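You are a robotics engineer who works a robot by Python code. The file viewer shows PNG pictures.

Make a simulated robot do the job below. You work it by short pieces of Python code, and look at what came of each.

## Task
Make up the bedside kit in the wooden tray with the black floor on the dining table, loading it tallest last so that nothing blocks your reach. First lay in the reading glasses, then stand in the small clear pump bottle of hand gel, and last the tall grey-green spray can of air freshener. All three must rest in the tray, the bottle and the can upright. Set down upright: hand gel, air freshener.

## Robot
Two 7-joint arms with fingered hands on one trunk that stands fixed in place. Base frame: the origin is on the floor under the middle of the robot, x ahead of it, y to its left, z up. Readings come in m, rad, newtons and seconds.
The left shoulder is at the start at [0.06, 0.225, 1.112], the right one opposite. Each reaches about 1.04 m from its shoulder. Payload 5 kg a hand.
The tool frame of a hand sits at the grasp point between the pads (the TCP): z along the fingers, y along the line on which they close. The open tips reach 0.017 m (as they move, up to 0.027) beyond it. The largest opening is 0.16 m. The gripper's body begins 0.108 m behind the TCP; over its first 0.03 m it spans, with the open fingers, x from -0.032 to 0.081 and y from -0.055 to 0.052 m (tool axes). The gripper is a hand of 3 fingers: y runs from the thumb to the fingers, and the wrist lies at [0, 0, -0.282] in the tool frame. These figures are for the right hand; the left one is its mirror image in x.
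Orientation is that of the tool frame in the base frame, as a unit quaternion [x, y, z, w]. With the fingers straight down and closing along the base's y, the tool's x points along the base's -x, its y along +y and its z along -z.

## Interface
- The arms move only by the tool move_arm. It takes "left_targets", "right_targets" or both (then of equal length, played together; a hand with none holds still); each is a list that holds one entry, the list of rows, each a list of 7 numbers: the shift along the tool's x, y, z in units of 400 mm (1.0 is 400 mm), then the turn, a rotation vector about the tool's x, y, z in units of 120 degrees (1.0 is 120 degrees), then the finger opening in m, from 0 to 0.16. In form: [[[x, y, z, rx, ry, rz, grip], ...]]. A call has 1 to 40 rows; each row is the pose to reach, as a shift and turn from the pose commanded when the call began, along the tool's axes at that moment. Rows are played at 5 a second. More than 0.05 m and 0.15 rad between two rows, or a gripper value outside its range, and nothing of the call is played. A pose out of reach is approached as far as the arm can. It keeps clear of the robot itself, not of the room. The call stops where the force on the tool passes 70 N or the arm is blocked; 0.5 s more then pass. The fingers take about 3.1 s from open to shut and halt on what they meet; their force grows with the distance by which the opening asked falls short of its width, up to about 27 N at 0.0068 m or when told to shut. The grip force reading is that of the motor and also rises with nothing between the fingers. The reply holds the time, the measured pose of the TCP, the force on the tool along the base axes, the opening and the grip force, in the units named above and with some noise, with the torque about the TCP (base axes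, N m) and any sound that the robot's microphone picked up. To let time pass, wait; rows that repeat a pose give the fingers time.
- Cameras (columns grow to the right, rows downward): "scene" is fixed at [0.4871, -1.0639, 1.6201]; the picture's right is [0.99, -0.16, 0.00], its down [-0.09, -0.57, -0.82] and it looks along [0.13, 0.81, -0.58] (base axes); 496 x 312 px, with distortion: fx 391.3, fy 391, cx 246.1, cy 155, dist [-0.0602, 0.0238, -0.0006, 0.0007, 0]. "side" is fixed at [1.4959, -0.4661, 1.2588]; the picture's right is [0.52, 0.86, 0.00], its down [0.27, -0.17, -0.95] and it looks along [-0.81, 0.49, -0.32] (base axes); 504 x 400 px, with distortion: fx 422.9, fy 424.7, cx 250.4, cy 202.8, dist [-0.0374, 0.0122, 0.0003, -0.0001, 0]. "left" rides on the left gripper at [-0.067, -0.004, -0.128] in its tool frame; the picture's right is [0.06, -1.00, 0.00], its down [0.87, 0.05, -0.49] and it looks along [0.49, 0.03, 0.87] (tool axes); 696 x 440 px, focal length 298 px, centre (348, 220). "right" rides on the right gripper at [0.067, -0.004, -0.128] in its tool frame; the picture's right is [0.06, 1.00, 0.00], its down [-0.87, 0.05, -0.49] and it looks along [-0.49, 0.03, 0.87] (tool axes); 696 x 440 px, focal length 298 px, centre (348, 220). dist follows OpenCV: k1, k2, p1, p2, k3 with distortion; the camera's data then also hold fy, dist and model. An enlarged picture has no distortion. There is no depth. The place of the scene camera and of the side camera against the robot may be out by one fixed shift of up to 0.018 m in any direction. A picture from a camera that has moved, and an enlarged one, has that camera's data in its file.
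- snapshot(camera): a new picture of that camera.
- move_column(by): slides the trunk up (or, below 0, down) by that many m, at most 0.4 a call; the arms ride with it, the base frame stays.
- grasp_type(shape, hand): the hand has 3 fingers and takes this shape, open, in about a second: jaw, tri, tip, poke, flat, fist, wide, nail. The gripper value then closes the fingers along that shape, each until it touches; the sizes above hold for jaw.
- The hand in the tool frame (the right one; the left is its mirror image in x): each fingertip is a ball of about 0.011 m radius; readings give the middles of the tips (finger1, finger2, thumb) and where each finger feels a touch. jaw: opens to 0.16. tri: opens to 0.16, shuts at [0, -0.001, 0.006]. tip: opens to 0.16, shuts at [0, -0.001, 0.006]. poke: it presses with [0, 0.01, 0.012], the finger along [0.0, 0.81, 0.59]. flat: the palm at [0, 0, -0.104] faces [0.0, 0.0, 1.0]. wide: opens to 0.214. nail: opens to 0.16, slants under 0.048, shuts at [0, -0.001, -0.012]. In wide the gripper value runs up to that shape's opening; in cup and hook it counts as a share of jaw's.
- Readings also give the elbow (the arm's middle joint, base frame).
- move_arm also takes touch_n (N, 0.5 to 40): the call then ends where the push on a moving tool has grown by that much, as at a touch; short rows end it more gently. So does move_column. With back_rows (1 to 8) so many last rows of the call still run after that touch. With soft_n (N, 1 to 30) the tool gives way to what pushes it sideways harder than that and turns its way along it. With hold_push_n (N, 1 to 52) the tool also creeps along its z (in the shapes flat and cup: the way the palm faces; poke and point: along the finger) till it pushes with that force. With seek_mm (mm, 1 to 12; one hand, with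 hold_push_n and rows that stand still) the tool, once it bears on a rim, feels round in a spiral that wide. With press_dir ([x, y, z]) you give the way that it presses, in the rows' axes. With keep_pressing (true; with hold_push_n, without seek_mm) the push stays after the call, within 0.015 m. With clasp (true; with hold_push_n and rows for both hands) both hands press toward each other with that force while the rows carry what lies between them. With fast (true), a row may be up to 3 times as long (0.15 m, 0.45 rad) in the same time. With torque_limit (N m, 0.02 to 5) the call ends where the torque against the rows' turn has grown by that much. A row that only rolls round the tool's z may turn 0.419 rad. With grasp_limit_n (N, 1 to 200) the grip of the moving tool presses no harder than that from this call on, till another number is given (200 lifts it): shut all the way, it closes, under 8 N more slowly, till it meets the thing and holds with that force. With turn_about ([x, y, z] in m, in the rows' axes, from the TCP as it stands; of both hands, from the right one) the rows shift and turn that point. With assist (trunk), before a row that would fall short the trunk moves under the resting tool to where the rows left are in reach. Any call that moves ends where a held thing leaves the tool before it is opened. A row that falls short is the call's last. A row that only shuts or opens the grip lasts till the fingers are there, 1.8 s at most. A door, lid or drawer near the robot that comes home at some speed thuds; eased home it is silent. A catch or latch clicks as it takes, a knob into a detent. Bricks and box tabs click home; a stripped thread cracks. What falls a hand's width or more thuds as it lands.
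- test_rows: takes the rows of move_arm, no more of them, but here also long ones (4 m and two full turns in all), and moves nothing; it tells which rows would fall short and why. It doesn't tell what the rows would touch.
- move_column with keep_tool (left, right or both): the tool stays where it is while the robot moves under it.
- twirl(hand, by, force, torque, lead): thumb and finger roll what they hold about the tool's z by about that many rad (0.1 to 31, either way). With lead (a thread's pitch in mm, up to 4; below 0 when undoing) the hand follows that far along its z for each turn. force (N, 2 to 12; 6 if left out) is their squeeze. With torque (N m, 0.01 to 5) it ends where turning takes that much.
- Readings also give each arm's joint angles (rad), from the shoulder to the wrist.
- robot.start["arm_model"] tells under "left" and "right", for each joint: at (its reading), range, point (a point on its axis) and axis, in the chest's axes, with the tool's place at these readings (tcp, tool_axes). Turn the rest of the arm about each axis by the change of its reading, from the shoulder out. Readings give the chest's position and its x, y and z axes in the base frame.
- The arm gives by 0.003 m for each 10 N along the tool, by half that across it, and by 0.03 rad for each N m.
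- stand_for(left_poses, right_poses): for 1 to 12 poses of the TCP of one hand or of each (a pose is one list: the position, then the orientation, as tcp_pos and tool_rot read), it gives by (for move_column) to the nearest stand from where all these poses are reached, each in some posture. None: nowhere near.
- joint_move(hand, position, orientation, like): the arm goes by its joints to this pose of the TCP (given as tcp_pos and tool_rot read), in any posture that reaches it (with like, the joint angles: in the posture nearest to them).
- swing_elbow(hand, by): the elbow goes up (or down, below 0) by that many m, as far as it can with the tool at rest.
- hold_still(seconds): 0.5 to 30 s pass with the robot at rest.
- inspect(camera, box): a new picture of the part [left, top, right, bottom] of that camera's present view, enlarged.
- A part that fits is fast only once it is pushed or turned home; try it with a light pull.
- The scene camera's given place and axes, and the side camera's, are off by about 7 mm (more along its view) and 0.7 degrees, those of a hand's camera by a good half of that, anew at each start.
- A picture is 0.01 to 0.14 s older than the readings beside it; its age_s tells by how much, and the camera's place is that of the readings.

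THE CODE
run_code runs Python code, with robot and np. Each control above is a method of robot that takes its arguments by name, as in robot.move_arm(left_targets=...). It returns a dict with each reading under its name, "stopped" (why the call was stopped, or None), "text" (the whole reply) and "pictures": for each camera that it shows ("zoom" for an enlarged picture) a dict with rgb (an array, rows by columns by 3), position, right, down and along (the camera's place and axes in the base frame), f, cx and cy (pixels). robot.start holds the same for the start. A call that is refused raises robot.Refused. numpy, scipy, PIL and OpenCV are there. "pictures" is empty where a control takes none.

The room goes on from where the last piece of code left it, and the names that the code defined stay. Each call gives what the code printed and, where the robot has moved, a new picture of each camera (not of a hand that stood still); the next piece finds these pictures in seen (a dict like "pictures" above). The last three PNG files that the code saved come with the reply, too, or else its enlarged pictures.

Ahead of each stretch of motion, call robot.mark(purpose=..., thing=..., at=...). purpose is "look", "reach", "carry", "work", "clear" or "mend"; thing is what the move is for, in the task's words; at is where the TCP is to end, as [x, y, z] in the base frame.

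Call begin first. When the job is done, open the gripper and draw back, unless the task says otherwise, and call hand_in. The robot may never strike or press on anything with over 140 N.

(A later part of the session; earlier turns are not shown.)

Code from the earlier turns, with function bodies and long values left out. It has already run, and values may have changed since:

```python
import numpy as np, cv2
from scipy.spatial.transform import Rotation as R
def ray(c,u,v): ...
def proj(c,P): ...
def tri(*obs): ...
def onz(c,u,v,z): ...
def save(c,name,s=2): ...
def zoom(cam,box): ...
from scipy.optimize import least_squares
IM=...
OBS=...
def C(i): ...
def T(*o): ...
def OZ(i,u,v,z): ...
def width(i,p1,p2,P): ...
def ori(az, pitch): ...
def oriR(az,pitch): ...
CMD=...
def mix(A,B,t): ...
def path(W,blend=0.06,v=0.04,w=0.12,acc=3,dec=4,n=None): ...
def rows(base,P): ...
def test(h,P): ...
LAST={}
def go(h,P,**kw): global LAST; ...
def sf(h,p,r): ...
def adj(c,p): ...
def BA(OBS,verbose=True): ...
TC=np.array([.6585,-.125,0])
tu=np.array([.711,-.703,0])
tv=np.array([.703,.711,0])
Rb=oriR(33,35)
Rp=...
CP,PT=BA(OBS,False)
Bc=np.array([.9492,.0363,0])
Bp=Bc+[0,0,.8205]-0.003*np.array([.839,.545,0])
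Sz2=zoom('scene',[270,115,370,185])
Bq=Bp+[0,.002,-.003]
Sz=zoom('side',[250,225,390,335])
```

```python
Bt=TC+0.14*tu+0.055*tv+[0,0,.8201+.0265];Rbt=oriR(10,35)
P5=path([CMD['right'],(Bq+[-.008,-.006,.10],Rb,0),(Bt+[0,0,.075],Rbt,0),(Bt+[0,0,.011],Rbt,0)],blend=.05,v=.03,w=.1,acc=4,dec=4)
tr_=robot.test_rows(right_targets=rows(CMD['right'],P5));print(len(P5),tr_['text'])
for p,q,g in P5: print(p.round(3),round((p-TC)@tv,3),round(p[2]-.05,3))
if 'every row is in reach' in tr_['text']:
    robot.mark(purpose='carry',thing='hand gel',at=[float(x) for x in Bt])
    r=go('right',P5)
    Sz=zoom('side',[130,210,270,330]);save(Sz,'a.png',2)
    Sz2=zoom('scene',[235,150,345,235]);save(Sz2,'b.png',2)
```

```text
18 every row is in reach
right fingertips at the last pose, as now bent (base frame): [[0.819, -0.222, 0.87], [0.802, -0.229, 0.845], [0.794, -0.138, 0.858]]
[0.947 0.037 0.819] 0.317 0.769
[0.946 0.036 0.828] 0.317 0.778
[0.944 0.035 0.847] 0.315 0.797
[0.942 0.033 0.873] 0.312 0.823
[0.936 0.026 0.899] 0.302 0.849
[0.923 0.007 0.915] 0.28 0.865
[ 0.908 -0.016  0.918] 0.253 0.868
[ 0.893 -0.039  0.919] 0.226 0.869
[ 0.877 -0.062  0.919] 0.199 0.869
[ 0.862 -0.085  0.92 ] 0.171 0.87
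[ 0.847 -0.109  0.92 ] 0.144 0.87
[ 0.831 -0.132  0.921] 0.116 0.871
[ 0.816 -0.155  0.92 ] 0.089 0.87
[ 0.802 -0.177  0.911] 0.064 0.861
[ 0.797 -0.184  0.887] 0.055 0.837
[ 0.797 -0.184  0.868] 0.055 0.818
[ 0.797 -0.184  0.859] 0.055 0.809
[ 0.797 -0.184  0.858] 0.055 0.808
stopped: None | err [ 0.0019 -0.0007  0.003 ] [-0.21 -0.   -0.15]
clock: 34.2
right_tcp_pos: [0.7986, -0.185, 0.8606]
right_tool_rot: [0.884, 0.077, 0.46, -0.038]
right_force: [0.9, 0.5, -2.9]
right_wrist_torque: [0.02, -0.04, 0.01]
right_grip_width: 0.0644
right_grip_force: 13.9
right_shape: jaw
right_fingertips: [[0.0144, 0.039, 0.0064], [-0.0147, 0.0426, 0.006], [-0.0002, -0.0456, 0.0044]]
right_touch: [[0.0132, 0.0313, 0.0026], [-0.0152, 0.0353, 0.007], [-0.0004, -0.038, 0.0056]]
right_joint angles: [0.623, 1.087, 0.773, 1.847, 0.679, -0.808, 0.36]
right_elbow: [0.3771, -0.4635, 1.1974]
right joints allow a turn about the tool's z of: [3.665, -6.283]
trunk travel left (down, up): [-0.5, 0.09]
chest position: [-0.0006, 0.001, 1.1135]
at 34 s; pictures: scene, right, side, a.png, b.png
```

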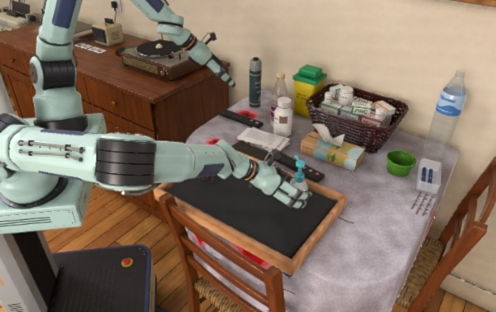

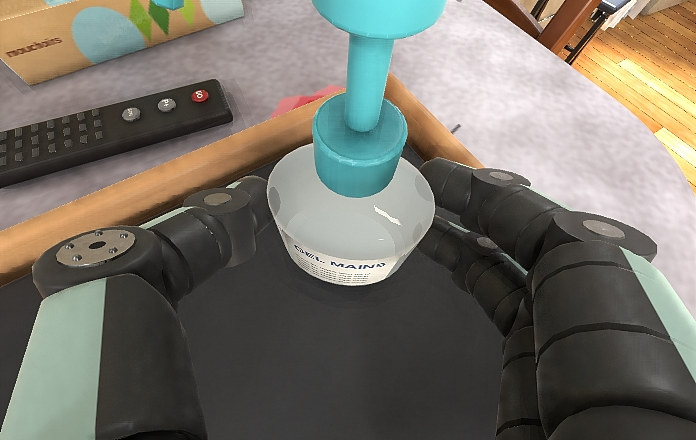

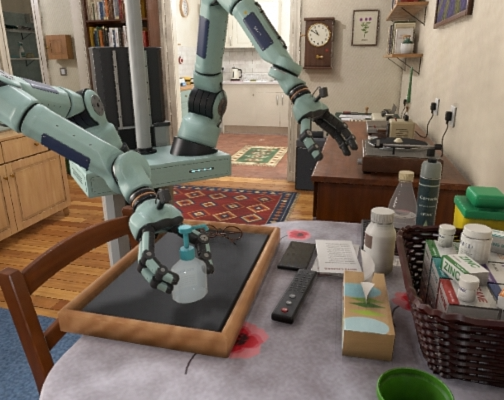

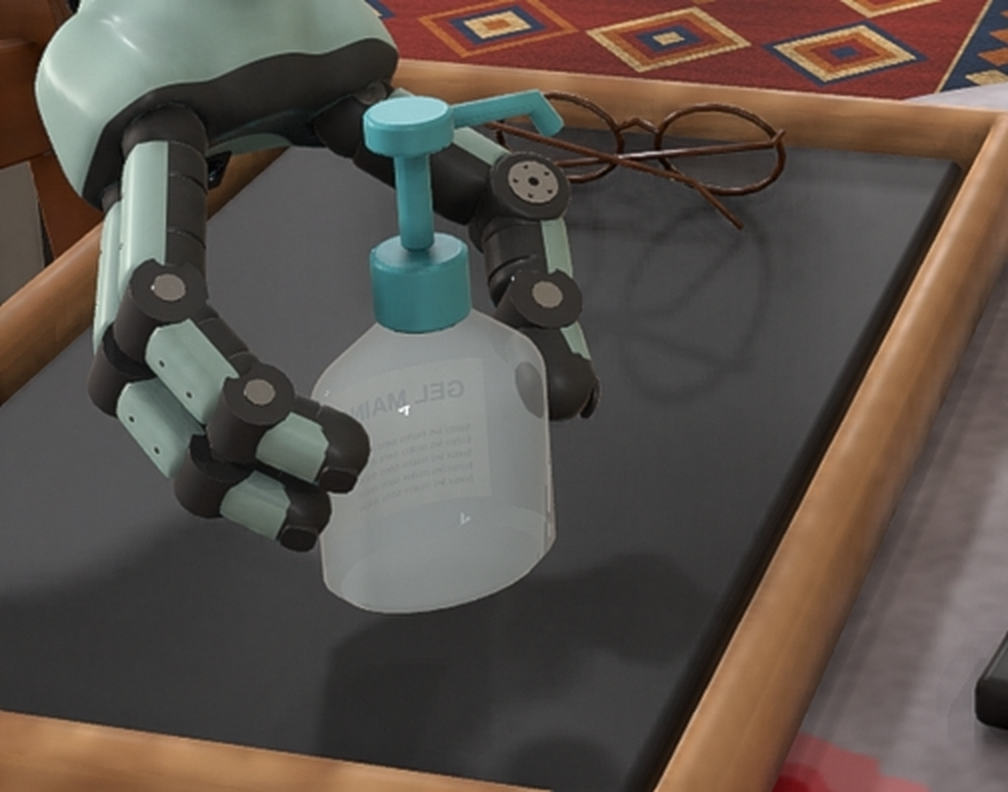

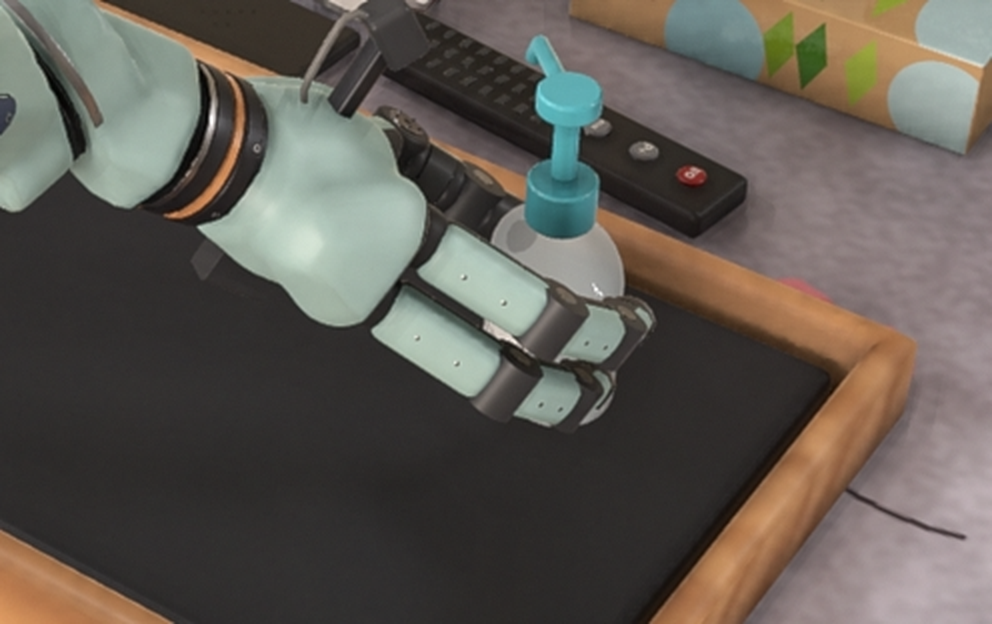

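```python
p0=CMD['right'][0]
P=[(p0-[0,0,d],Rbt,0) for d in (.004,.008,.011,.013,.015,.0165,.018,.0195,.021)]
r=go('right',P,touch_n=3.5)
Sz=zoom('side',[140,215,240,315]);save(Sz,'a.png',2)
```

```text
stopped: stopped in row 5 (right hand): the force on the tool changed by as much as was asked; the commanded pose now lies on the row's line, as far along as the tool got | err [ 0.0029 -0.0009  0.0156] [-0.12  0.01  0.16]
clock: 35.8
right_tcp_pos: [0.7996, -0.1852, 0.8522]
right_tool_rot: [0.884, 0.079, 0.46, -0.04]
right_force: [-0.6, -0.1, -2.0]
right_wrist_torque: [0.01, 0.0, 0.04]
right_grip_width: 0.0643
right_grip_force: 13.9
right_shape: jaw
right_fingertips: [[0.0144, 0.039, 0.0064], [-0.0147, 0.0426, 0.006], [-0.0002, -0.0456, 0.0044]]
right_touch: [[0.0129, 0.0309, 0.0025], [-0.0153, 0.0347, 0.0063], [0.0001, -0.0375, 0.0048]]
right_joint angles: [0.623, 1.1, 0.766, 1.84, 0.665, -0.81, 0.367]
right_elbow: [0.3782, -0.4612, 1.1907]
right joints allow a turn about the tool's z of: [3.665, -6.283]
trunk travel left (down, up): [-0.498, 0.092]
chest position: [-0.0006, 0.001, 1.1134]
stopped in row 5 (right hand): the force on the tool changed by as much as was asked; the commanded pose now lies on the row's line, as far along as the tool got
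at 36 s; pictures: scene, right, side, a.png
```

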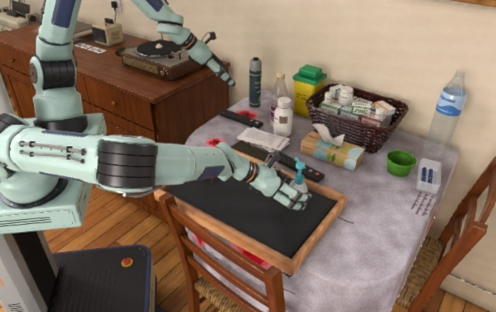

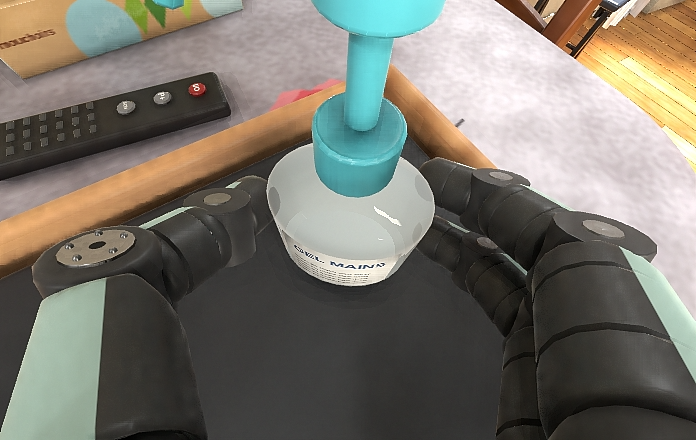

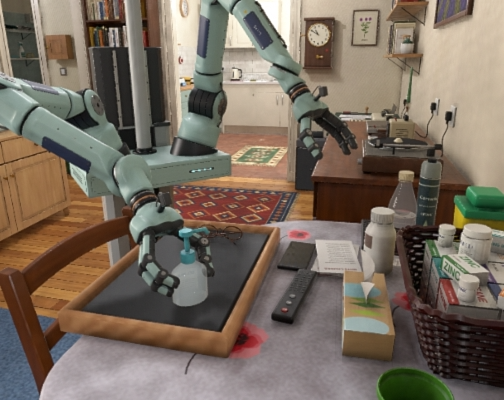

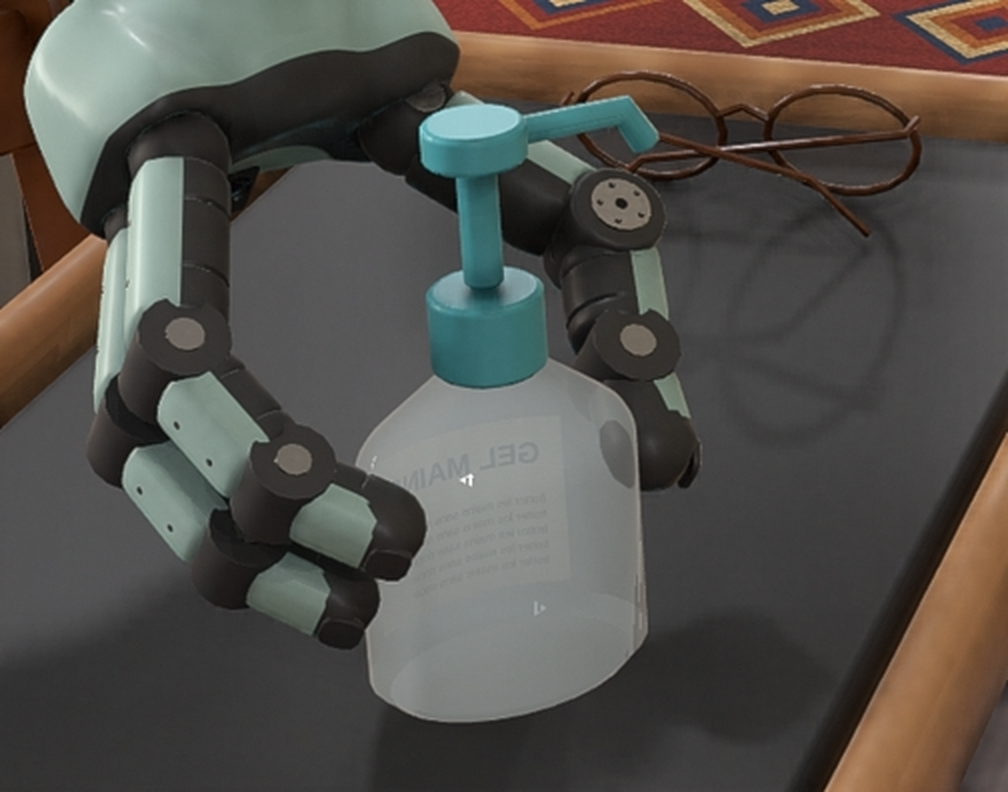

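```python
p0,r0,_=CMD['right']
r=go('right',[(p0-[0,0,d],r0,0) for d in (.0025,.004,.004,.004)])
Sz=zoom('side',[140,215,240,315]);save(Sz,'a.png',2)
```

```text
stopped: None | err [ 0.     -0.0005  0.0021] [-0.14 -0.17 -0.2 ]
clock: 36.6
right_tcp_pos: [0.7996, -0.1857, 0.8503]
right_tool_rot: [0.883, 0.078, 0.461, -0.038]
right_force: [2.2, -0.5, 2.0]
right_mean force: [1.07, -0.22, 1.11]
right_wrist_torque: [-0.02, 0.01, -0.02]
right_grip_width: 0.0643
right_grip_force: 13.6
right_shape: jaw
right_fingertips: [[0.0144, 0.039, 0.0064], [-0.0147, 0.0426, 0.006], [-0.0002, -0.0456, 0.0044]]
right_touch: [[0.0129, 0.0305, 0.003], [-0.0146, 0.0348, 0.0068], [-0.0003, -0.0373, 0.0052]]
right_joint angles: [0.625, 1.107, 0.766, 1.836, 0.656, -0.812, 0.368]
right_elbow: [0.3771, -0.4607, 1.1885]
right joints allow a turn about the tool's z of: [3.665, -6.283]
trunk travel left (down, up): [-0.498, 0.092]
chest position: [-0.0008, 0.0011, 1.1135]
at 37 s; pictures: scene, side, a.png
```

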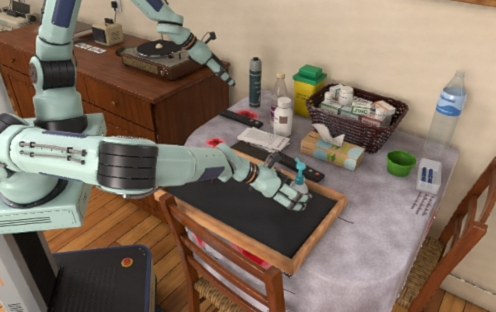

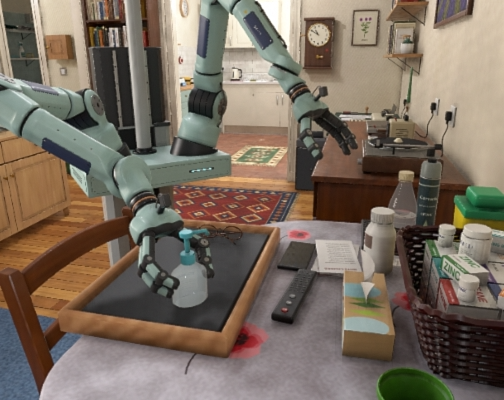

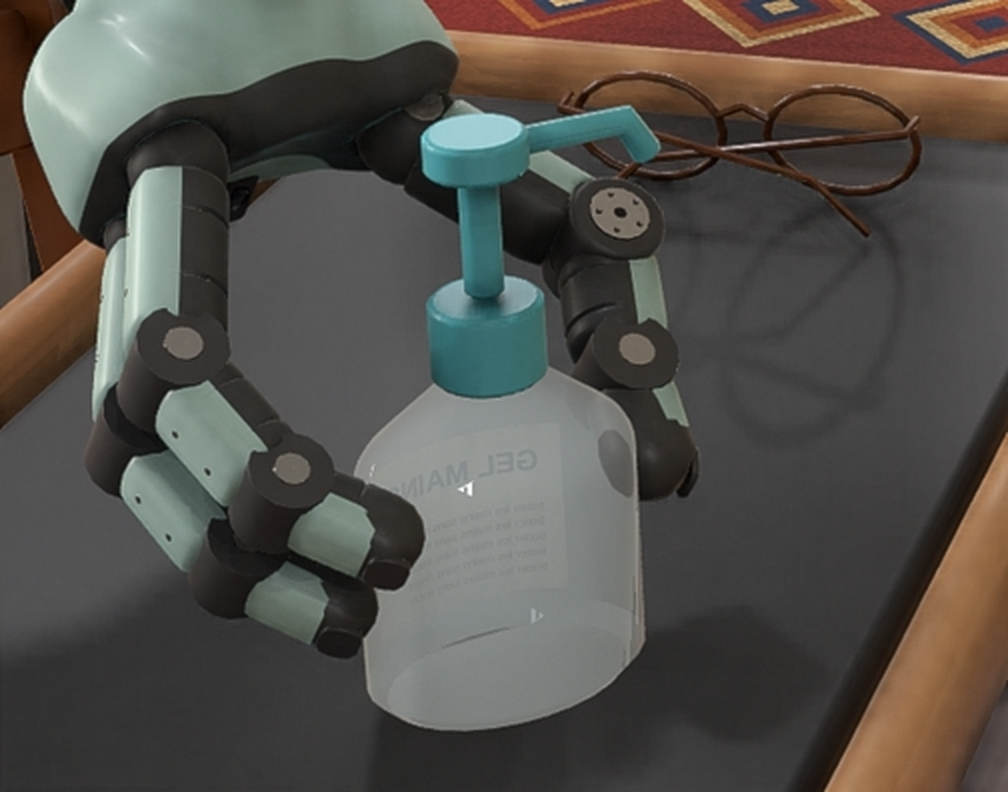

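```python
p1,r1,_=CMD['right']
Wr=np.array([.67,-.33,1.04])
P6=path([(p1,r1,.105),(p1-r1.apply([0,0,.12]),r1,.105),(Wr,oriR(0,42),.105)],blend=.05,v=.04,w=.12)
tr_=robot.test_rows(right_targets=rows(CMD['right'],P6));print(len(P6),tr_['text'])
robot.mark(purpose='clear',thing='hand gel',at=[float(x) for x in Wr])
r=go('right',[(p1,r1,.105)])
ok=('every row is in reach' in tr_['text']) and r['right_grip_width']>.1 and not r.get('right_touch')
if ok: r=go('right',P6)
Sz=zoom('side',[130,205,270,320]);save(Sz,'a.png',2)
Lw=robot.snapshot(camera='left')['pictures']['left']
Lwz=zoom('left',[50,0,290,160]);save(Lwz,'b.png',1.5)
```

```text
11 every row is in reach
right fingertips at the last pose, as now bent (base frame): [[0.683, -0.369, 1.048], [0.663, -0.373, 1.026], [0.672, -0.284, 1.037]]
stopped: None | err [ 0.0005 -0.0003  0.0045] [-0.03 -0.16 -0.15]
clock: 38.8
right_tcp_pos: [0.8001, -0.1855, 0.8527]
right_tool_rot: [0.883, 0.078, 0.461, -0.039]
right_force: [0.3, 0.4, -0.6]
right_mean force: [-0.01, 0.17, -0.79]
right_wrist_torque: [-0.02, -0.01, 0.0]
right_grip_width: 0.1021
right_grip_force: 0.1
right_shape: jaw
right_fingertips: [[0.0151, 0.0632, 0.0061], [-0.0149, 0.0616, 0.0065], [0.0001, -0.0652, 0.0046]]
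right_joint angles: [0.621, 1.1, 0.766, 1.838, 0.661, -0.806, 0.368]
right_elbow: [0.3783, -0.4593, 1.1917]
right joints allow a turn about the tool's z of: [3.665, -6.283]
trunk travel left (down, up): [-0.498, 0.092]
chest position: [-0.0008, 0.0011, 1.1135]
stopped: None | err [-0.0014 -0.0007  0.0008] [ 0.21 -0.16  0.09]
clock: 41.6
right_tcp_pos: [0.6686, -0.3307, 1.0408]
right_tool_rot: [0.913, 0.0, 0.408, -0.002]
right_force: [0.4, -0.3, 1.1]
right_wrist_torque: [0.01, 0.01, -0.01]
right_grip_width: 0.1021
right_grip_force: 0.0
right_shape: jaw
right_fingertips: [[0.0151, 0.0632, 0.0061], [-0.0149, 0.0616, 0.0065], [0.0001, -0.0652, 0.0046]]
right_joint angles: [0.81, 0.328, 0.768, 2.155, 1.183, -0.417, 0.134]
right_elbow: [0.1854, -0.438, 1.4265]
right joints allow a turn about the tool's z of: [2.967, -6.283]
trunk travel left (down, up): [-0.498, 0.092]
chest position: [-0.0008, 0.0012, 1.1136]
at 42 s; pictures: scene, right, side, a.png, b.png
```

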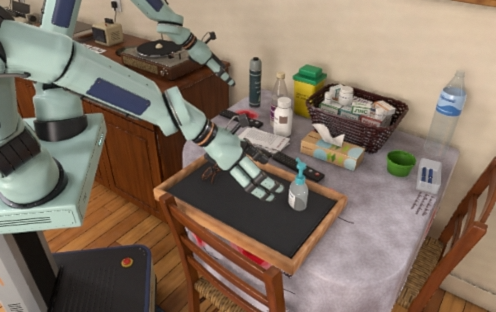

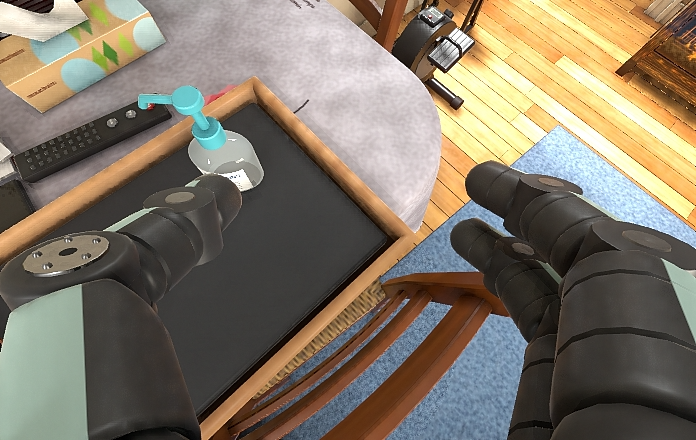

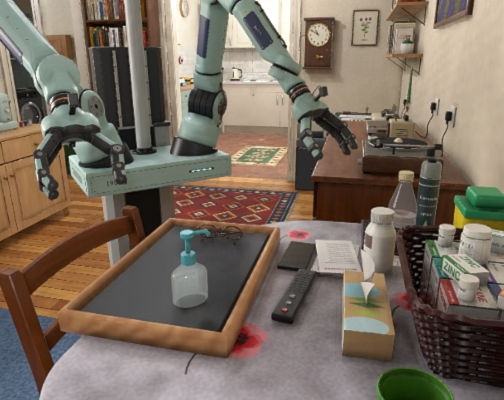

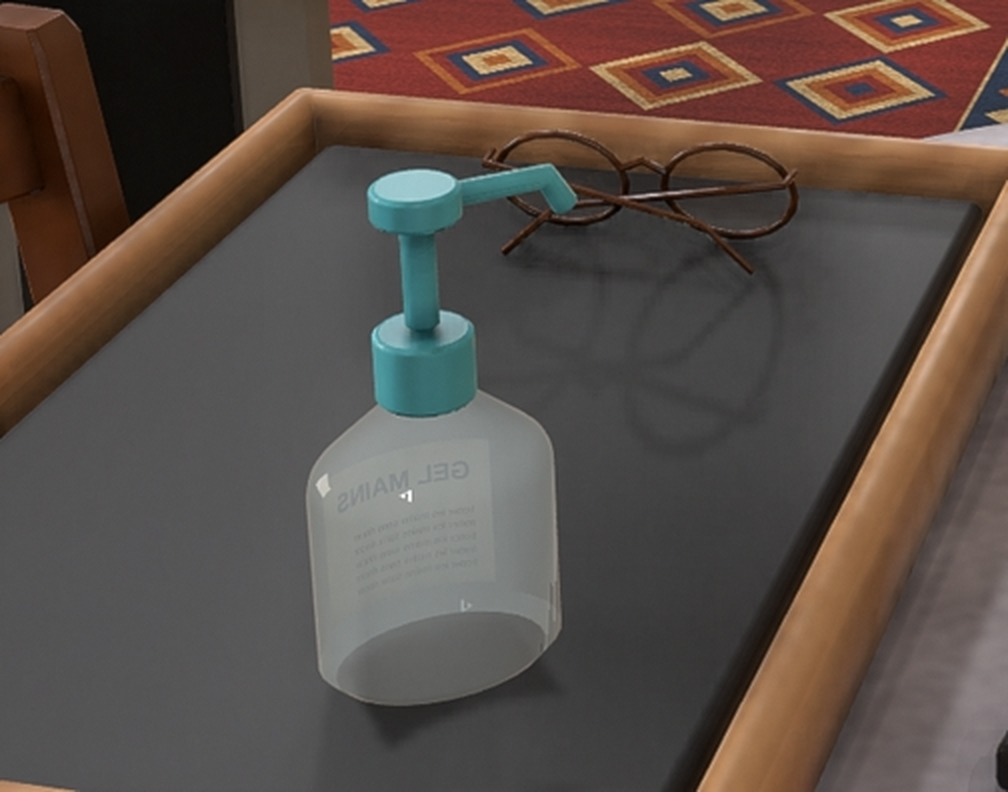

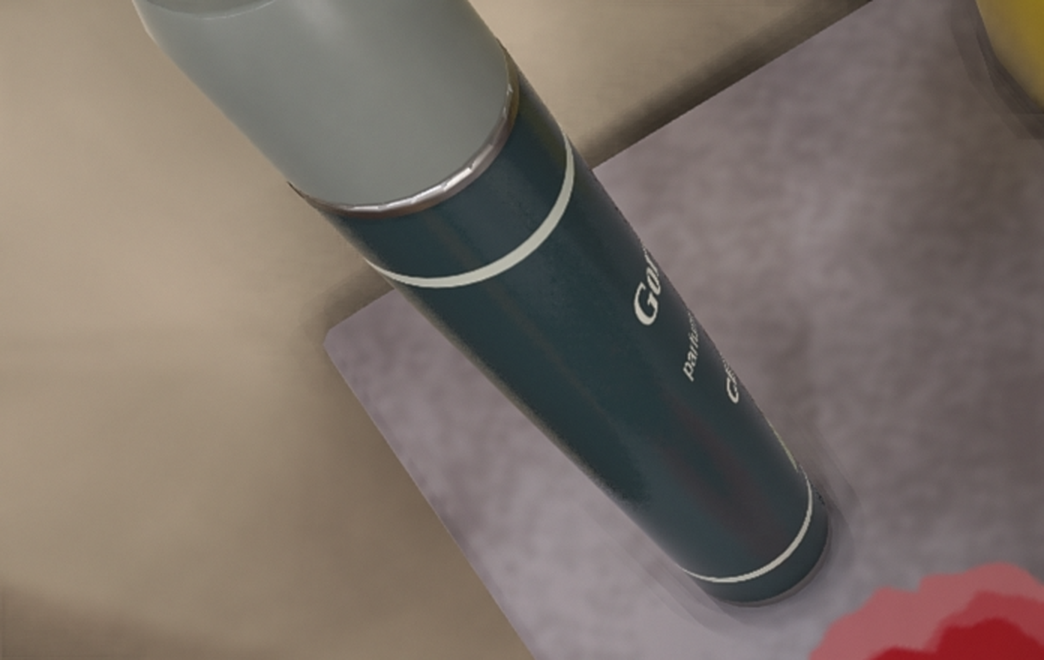

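```python
IM['lw']=(Lwz,'left',1.5)
sil=[('lw',365,260),('lw',540,430),('lw',680,567),('lw',567,137),('lw',690,310),('lw',808,478),('c1',393,200),('c1',472,200),('c1',392,340),('c1',467,340),('c2',543,345),('c2',657,360)]
def f(x,sil):
    o_=[]
    for i,u,v in sil:
        o,d=ray(C(i),u/IM[i][2],v/IM[i][2]);d2=d[:2]/np.linalg.norm(d[:2]);w=x[:2]-o[:2]
        o_.append((abs(d2[0]*w[1]-d2[1]*w[0])-x[2])*(3 if i=='lw' else 1))
    return o_
s=least_squares(f,[.799,.547,.027],args=(sil,));print(s.x.round(4),np.round(s.fun,4))
print('base',OZ('lw',795,590,.771))
Cc=np.r_[s.x[:2],0];Rc=ori(24,27)
Cp=Cc+[0,0,.888]
Ct=TC-0.02*tu+0.06*tv+[0,0,.888+.028];Rct=ori(-18,27)
print(Cp,Ct)
preC=Cp-Rc.apply([0,0,.09])
P7=path([CMD['left'],(Cp-Rc.apply([0,0,.15]),Rc,.10),(preC,Rc,.10)],blend=.07,v=.035,w=.11)
for p,q,g in P7: print(p.round(3),(p+q.apply([0,0,-.282])).round(3))
W=[(Cp,Rc,0),(Cp+[-.015,-.007,.09],Rc,0),(np.array([.70,.36,1.0]),ori(8,27),0),(Ct+[0,0,.085],Rct,0),(Ct+[0,0,.012],Rct,0)]
P8=path(W,blend=[.05,.1,.05],v=.04,w=.1,acc=4,dec=5)
test('left',P7+[(Cp,Rc,.1)]+P8)
```

```text
[0.7999 0.5506 0.0277] [ 0.0015  0.0002 -0.0005 -0.0006  0.0002  0.0002 -0.0019  0.0009 -0.0024
  0.0005  0.0012 -0.0014]
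base [0.7777 0.5273 0.771 ]
[0.79987075 0.55060431 0.888     ] [ 0.68646 -0.06828  0.916  ]
[0.641 0.332 1.019] [0.455 0.292 1.228]
[0.644 0.347 1.013] [0.453 0.301 1.216]
[0.65  0.373 1.003] [0.45  0.318 1.194]
[0.656 0.402 0.992] [0.447 0.336 1.169]
[0.663 0.431 0.981] [0.446 0.353 1.144]
[0.671 0.459 0.97 ] [0.448 0.371 1.118]
[0.682 0.486 0.957] [0.454 0.389 1.093]
[0.7   0.506 0.944] [0.47  0.404 1.072]
[0.717 0.514 0.934] [0.488 0.412 1.062]
[0.725 0.517 0.93 ] [0.496 0.415 1.058]
[0.727 0.518 0.929] [0.497 0.416 1.057]
36 rows: every row is in reach
left fingertips at the last pose, as now bent (base frame): [[0.72, -0.006, 0.942], [0.706, -0.002, 0.916], [0.667, -0.139, 0.93]]
at 42 s; pictures: scene, side
```

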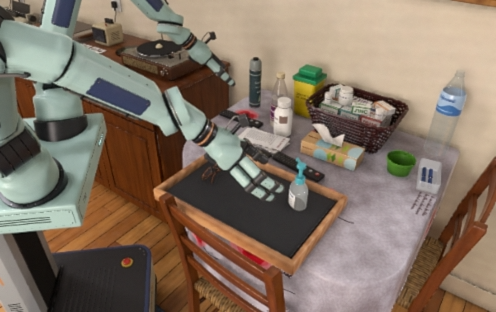

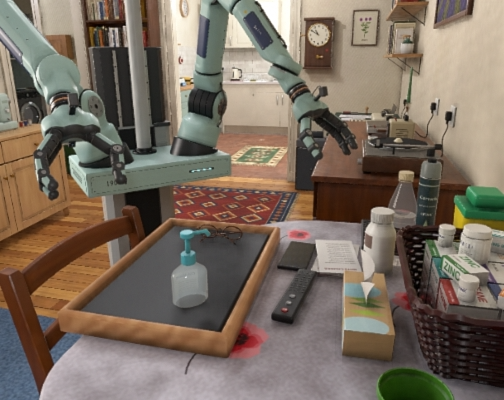

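```python
Cp=Cc+[0,0,.888]-0.003*np.array([.914,.407,0])
P7=path([CMD['left'],(Cp-Rc.apply([0,0,.14]),Rc,.105),(Cp,Rc,.095)],blend=.06,v=.033,w=.1,acc=3,dec=6)
tr_=robot.test_rows(left_targets=rows(CMD['left'],P7));print(len(P7),tr_['text'])
if 'every row is in reach' in tr_['text']:
    robot.mark(purpose='reach',thing='air freshener',at=[float(x) for x in Cp])
    r=go('left',P7)
    Sz=zoom('side',[330,120,480,270]);save(Sz,'a.png',2)
    Sz2=zoom('scene',[195,40,315,130]);save(Sz2,'b.png',2)
```

```text
15 every row is in reach
left fingertips at the last pose, as now bent (base frame): [[0.782, 0.618, 0.902], [0.77, 0.612, 0.875], [0.832, 0.484, 0.89]]
stopped: None | err [ 0.0017 -0.0007  0.0056] [ 0.06  0.08 -0.27]
clock: 45.1
left_tcp_pos: [0.7988, 0.5487, 0.8936]
left_tool_rot: [-0.175, 0.835, 0.108, 0.511]
left_force: [0.3, -0.1, -0.1]
left_wrist_torque: [-0.02, 0.0, 0.01]
left_grip_width: 0.095
left_grip_force: 0.1
left_shape: jaw
left_fingertips: [[-0.0156, 0.0579, 0.0059], [0.0153, 0.0577, 0.0057], [0.0003, -0.0595, 0.0049]]
left_joint angles: [-0.211, 1.147, -1.054, 1.677, -0.072, -0.773, 2.56]
left_elbow: [0.4319, 0.2329, 1.2641]
left joints allow a turn about the tool's z of: [6.283, -3.665]
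trunk travel left (down, up): [-0.498, 0.092]
chest position: [-0.0009, 0.0012, 1.1137]
at 45 s; pictures: scene, left, side, a.png, b.png
```

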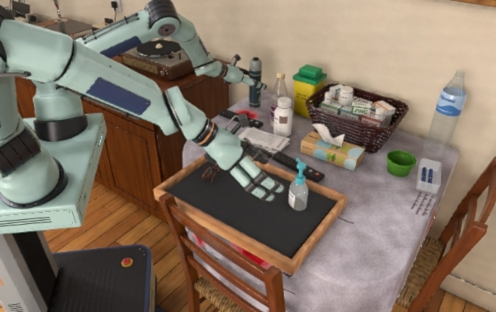

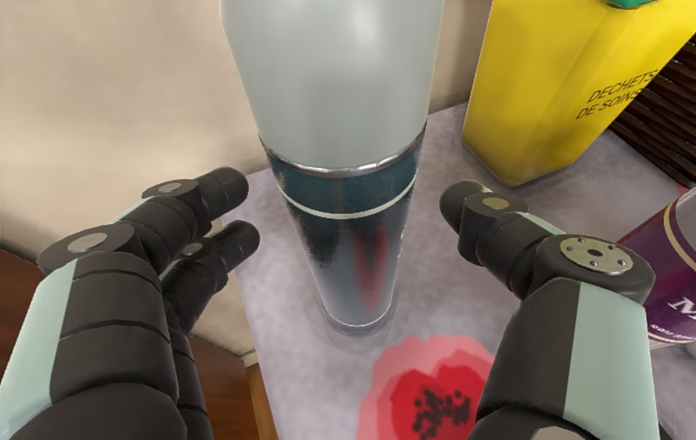

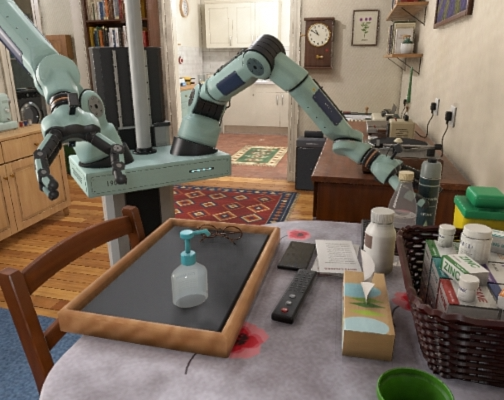

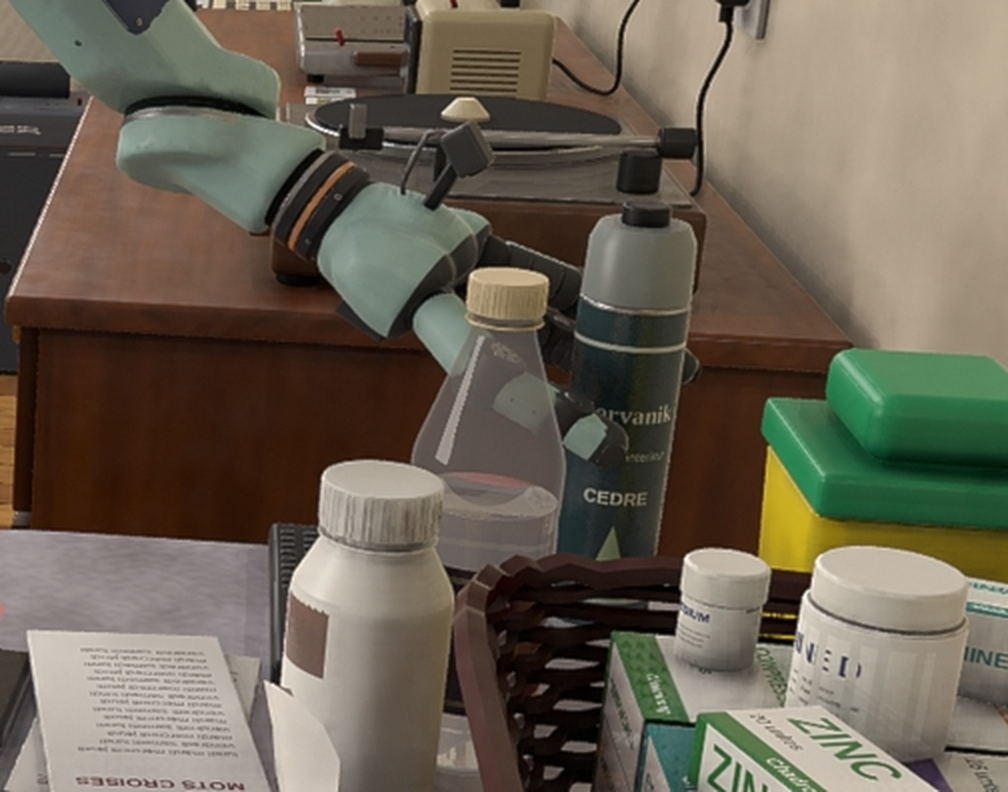

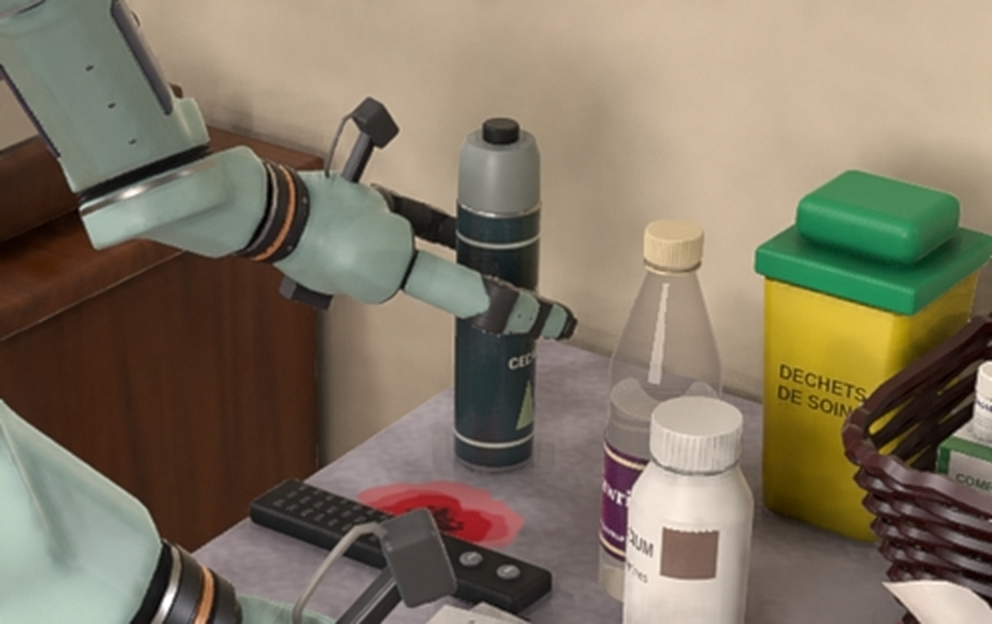

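```python
Lc=robot.snapshot(camera='left')['pictures']['left'];IM['lc']=(Lc,'left',1)
sil2=[('lc',260,135),('lc',281,193),('lc',322,304),('lc',426,122),('lc',415,182),('lc',391,302)]
def f2(x):
    return np.r_[np.array(f(x,sil2))*3,np.array(f(x,sil))/2]
s=least_squares(f2,[.799,.547,.027]);print(s.x.round(4),np.round(s.fun,4))
print('front of base',OZ('lc',356,334,.771))
tp=np.array(LAST['left_tcp_pos']);tr=R.from_quat(LAST['left_tool_rot']);fw=np.array([.914,.407,0]);lf=np.array([-.407,.914,0])
c3=np.r_[s.x[:2],0]
for ft in LAST['left_fingertips']:
    p=tp+tr.apply(ft)-c3;print(round(p@fw,4),round(p@lf,4),round(p[2],4))
```

```text
[0.7962 0.5447 0.0271] [-0.0028 -0.0016  0.0025 -0.0003  0.0007  0.0014  0.0021  0.0015  0.0011
 -0.0018 -0.0014 -0.0014 -0.002   0.002  -0.0022  0.0018 -0.0023  0.0027]
front of base [0.7703 0.5356 0.771 ]
0.0167 0.0604 0.9049
0.0024 0.0603 0.8775
0.008 -0.057 0.891
at 45 s; pictures: none, as the robot has not moved
```

```python
Cq=Cp-0.005*fw-0.0015*lf
r=go('left',[(Cq,Rc,.083),(Cq,Rc,0)],grasp_limit_n=18)
Sz2=zoom('scene',[195,40,315,130]);save(Sz2,'b.png',2)
```

```text
stopped: None | err [ 0.0013 -0.0012  0.0052] [ 0.06  0.08 -0.27]
clock: 47.7
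left_tcp_pos: [0.7945, 0.5448, 0.8932]
left_tool_rot: [-0.175, 0.835, 0.108, 0.511]
left_force: [0.4, -1.3, -0.4]
left_wrist_torque: [-0.01, -0.03, 0.02]
left_grip_width: 0.0483
left_grip_force: 18.1
left_shape: jaw
left_fingertips: [[-0.0146, 0.0338, 0.0058], [0.0154, 0.0335, 0.006], [-0.0001, -0.036, 0.0039]]
left_touch: [[-0.0145, 0.0258, 0.0051], [0.0139, 0.0264, 0.0069], [-0.0001, -0.0273, 0.0046]]
left_joint angles: [-0.222, 1.141, -1.054, 1.698, -0.059, -0.785, 2.553]
left_elbow: [0.4303, 0.2341, 1.2683]
left joints allow a turn about the tool's z of: [6.283, -3.665]
trunk travel left (down, up): [-0.498, 0.092]
chest position: [-0.0008, 0.0012, 1.1137]
at 48 s; pictures: scene, left, side, b.png
```

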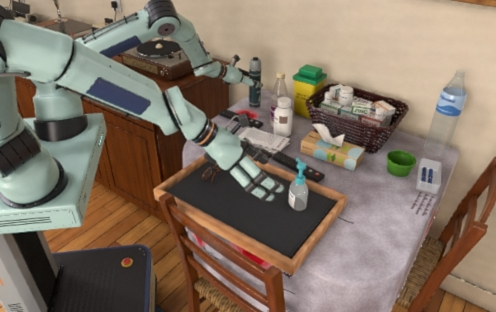

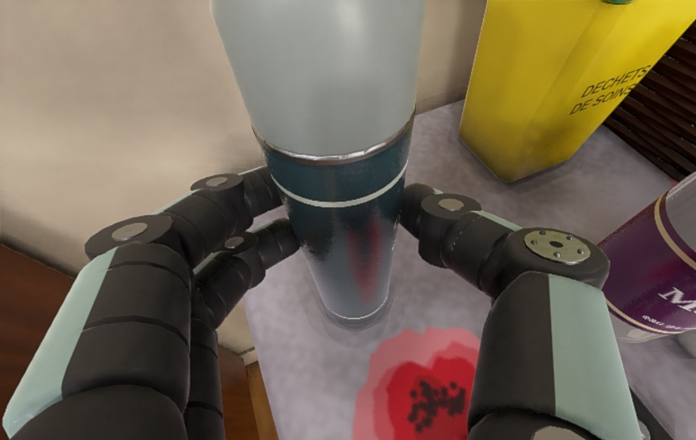

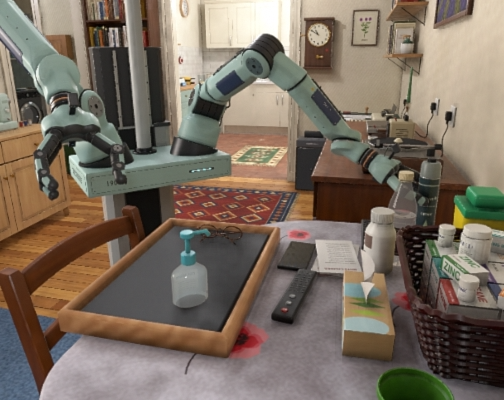

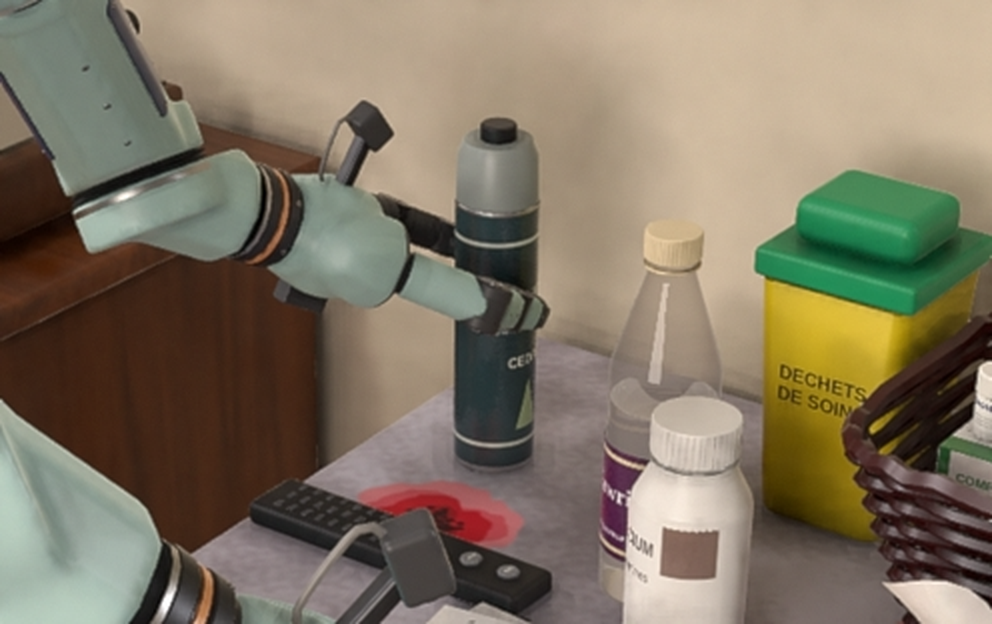

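```python
Ct=TC-0.015*tu+0.06*tv+[0,0,.921];Rct=ori(-18,27)
W=[CMD['left'],(Cq+[-.012,-.006,.10],Rc,0),(np.array([.715,.37,1.0]),ori(10,27),0),(Ct+[0,0,.08],Rct,0),(Ct+[0,0,.010],Rct,0)]
P8=path(W,blend=[.05,.1,.05],v=.04,w=.1,acc=4,dec=6)
tr_=robot.test_rows(left_targets=rows(CMD['left'],P8));print(len(P8),tr_['text'])
for p,q,g in P8: print(p.round(3),round((p-TC)@tv,3),round(p[2]-.12,3))
if 'every row is in reach' in tr_['text']:
    robot.mark(purpose='carry',thing='air freshener',at=[float(x) for x in Ct])
    r=go('left',P8)
    Sz=zoom('side',[120,130,320,310]);save(Sz,'a.png',2)
    Sz2=zoom('scene',[190,100,340,220]);save(Sz2,'b.png',2)
```

```text
25 every row is in reach
left fingertips at the last pose, as now bent (base frame): [[0.711, -0.044, 0.946], [0.698, -0.04, 0.919], [0.681, -0.108, 0.933]]
[0.793 0.546 0.89 ] 0.571 0.77
[0.792 0.545 0.902] 0.57 0.782
[0.788 0.544 0.928] 0.567 0.808
[0.783 0.538 0.963] 0.559 0.843
[0.771 0.513 0.987] 0.532 0.867
[0.757 0.477 0.992] 0.498 0.872
[0.743 0.442 0.995] 0.463 0.875
[0.732 0.406 0.997] 0.429 0.877
[0.722 0.369 0.998] 0.396 0.878
[0.716 0.331 1.   ] 0.364 0.88
[0.711 0.293 1.   ] 0.334 0.88
[0.709 0.255 1.   ] 0.305 0.88
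[0.706 0.217 1.   ] 0.277 0.88
[0.704 0.179 1.   ] 0.248 0.88
[0.702 0.141 1.001] 0.22 0.881
[0.7   0.103 1.001] 0.191 0.881
[0.698 0.065 1.001] 0.162 0.881
[0.696 0.026 1.001] 0.134 0.881
[ 0.693 -0.012  1.001] 0.105 0.881
[ 0.691 -0.049  0.997] 0.077 0.877
[ 0.69  -0.071  0.976] 0.061 0.856
[ 0.69  -0.072  0.952] 0.06 0.832
[ 0.69  -0.072  0.938] 0.06 0.818
[ 0.69  -0.072  0.932] 0.06 0.812
[ 0.69  -0.072  0.931] 0.06 0.811
stopped: None | err [-0.0016 -0.0013  0.0044] [ 0.11 -0.02 -0.02]
clock: 53.1
left_tcp_pos: [0.6884, -0.0731, 0.9354]
left_tool_rot: [0.134, 0.842, -0.081, 0.516]
left_force: [-0.3, 0.2, -2.5]
left_wrist_torque: [0.03, -0.02, -0.01]
left_grip_width: 0.0481
left_grip_force: 18.3
left_shape: jaw
left_fingertips: [[-0.0146, 0.0338, 0.0058], [0.0154, 0.0335, 0.006], [-0.0008, -0.0365, 0.0057]]
left_touch: [[-0.0151, 0.0259, 0.0049], [0.0139, 0.0256, 0.0076], [0.0005, -0.0272, 0.0047]]
left_joint angles: [-1.159, 1.203, -0.88, 2.082, 0.188, -0.853, 2.4]
left_elbow: [0.2382, -0.0511, 1.3424]
left joints allow a turn about the tool's z of: [1.571, -3.142]
trunk travel left (down, up): [-0.498, 0.092]
chest position: [-0.0006, 0.001, 1.1136]
at 53 s; pictures: scene, left, side, a.png, b.png
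```

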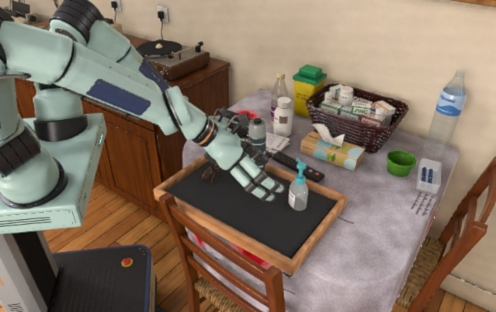

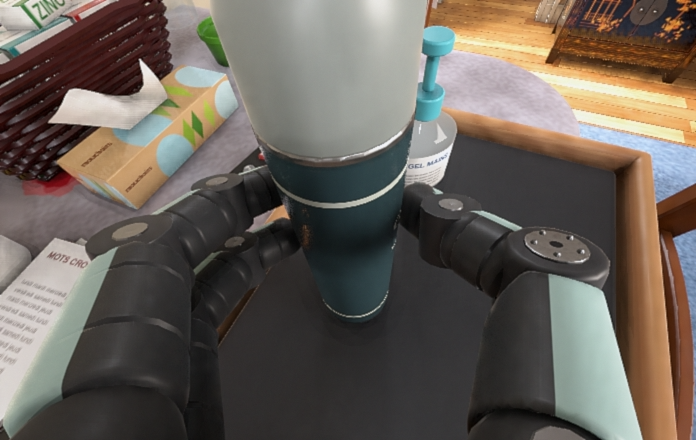

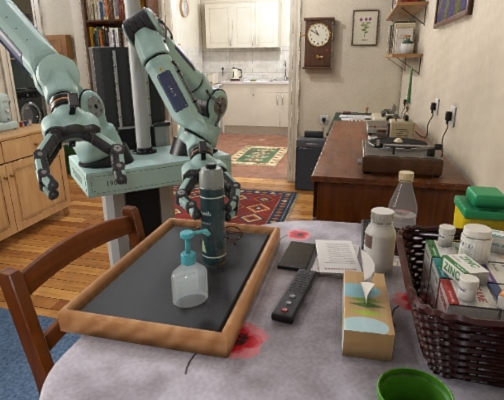

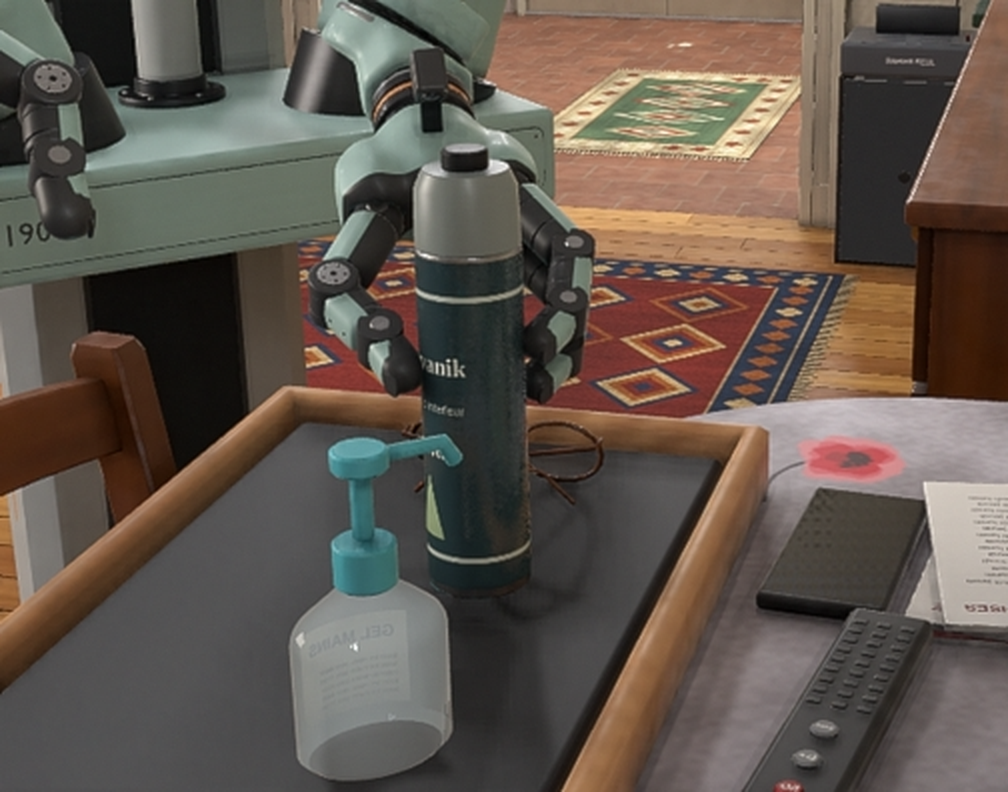

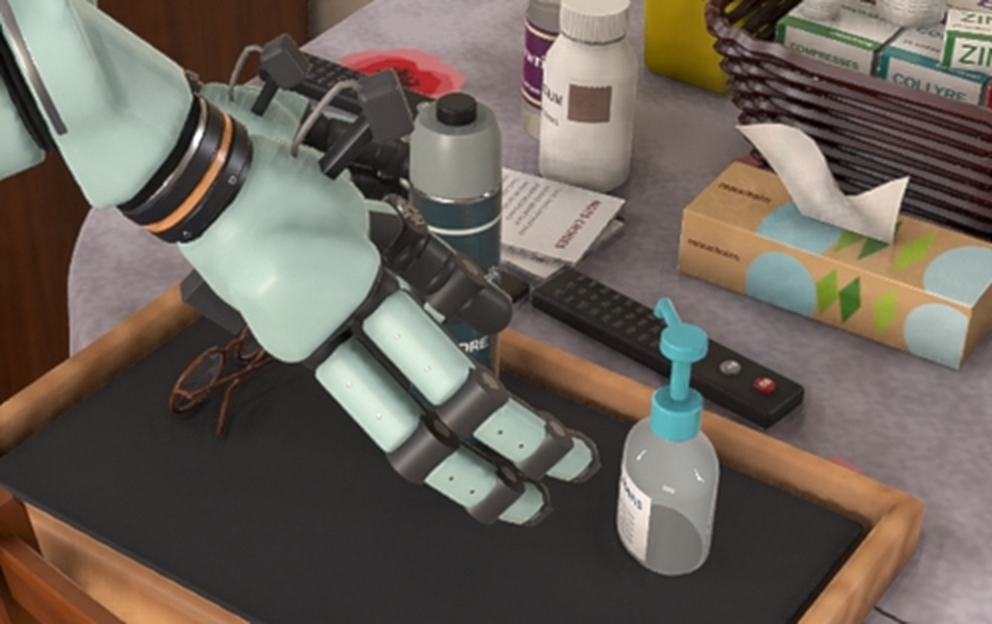

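```python
p0=CMD['left'][0]
P=[(p0-[0,0,d],Rct,0) for d in (.004,.008,.011,.013,.0145,.016,.0175,.019,.0205,.022)]
r=go('left',P,touch_n=4)
Sz=zoom('side',[165,200,265,280]);save(Sz,'a.png',2)
```

```text
stopped: stopped in row 7 (left hand): the force on the tool changed by as much as was asked; the commanded pose now lies on the row's line, as far along as the tool got | err [-0.0011 -0.0004  0.0154] [ 0.17 -0.03 -0.12]
clock: 54.9
left_tcp_pos: [0.6889, -0.0722, 0.9244]
left_tool_rot: [0.135, 0.842, -0.081, 0.516]
left_force: [-0.4, -1.0, -3.0]
left_wrist_torque: [0.02, 0.0, -0.02]
left_grip_width: 0.0481
left_grip_force: 17.8
left_shape: jaw
left_fingertips: [[-0.0146, 0.0338, 0.0058], [0.0154, 0.0335, 0.006], [-0.0008, -0.0365, 0.0057]]
left_touch: [[-0.0152, 0.0259, 0.0046], [0.0145, 0.0259, 0.007], [0.0003, -0.0267, 0.0052]]
left_joint angles: [-1.145, 1.222, -0.862, 2.079, 0.213, -0.873, 2.393]
left_elbow: [0.2466, -0.0531, 1.3321]
left joints allow a turn about the tool's z of: [1.571, -3.142]
trunk travel left (down, up): [-0.498, 0.092]
chest position: [-0.0005, 0.0008, 1.1136]
stopped in row 7 (left hand): the force on the tool changed by as much as was asked; the commanded pose now lies on the row's line, as far along as the tool got
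at 55 s; pictures: scene, right, left, side, a.png
```

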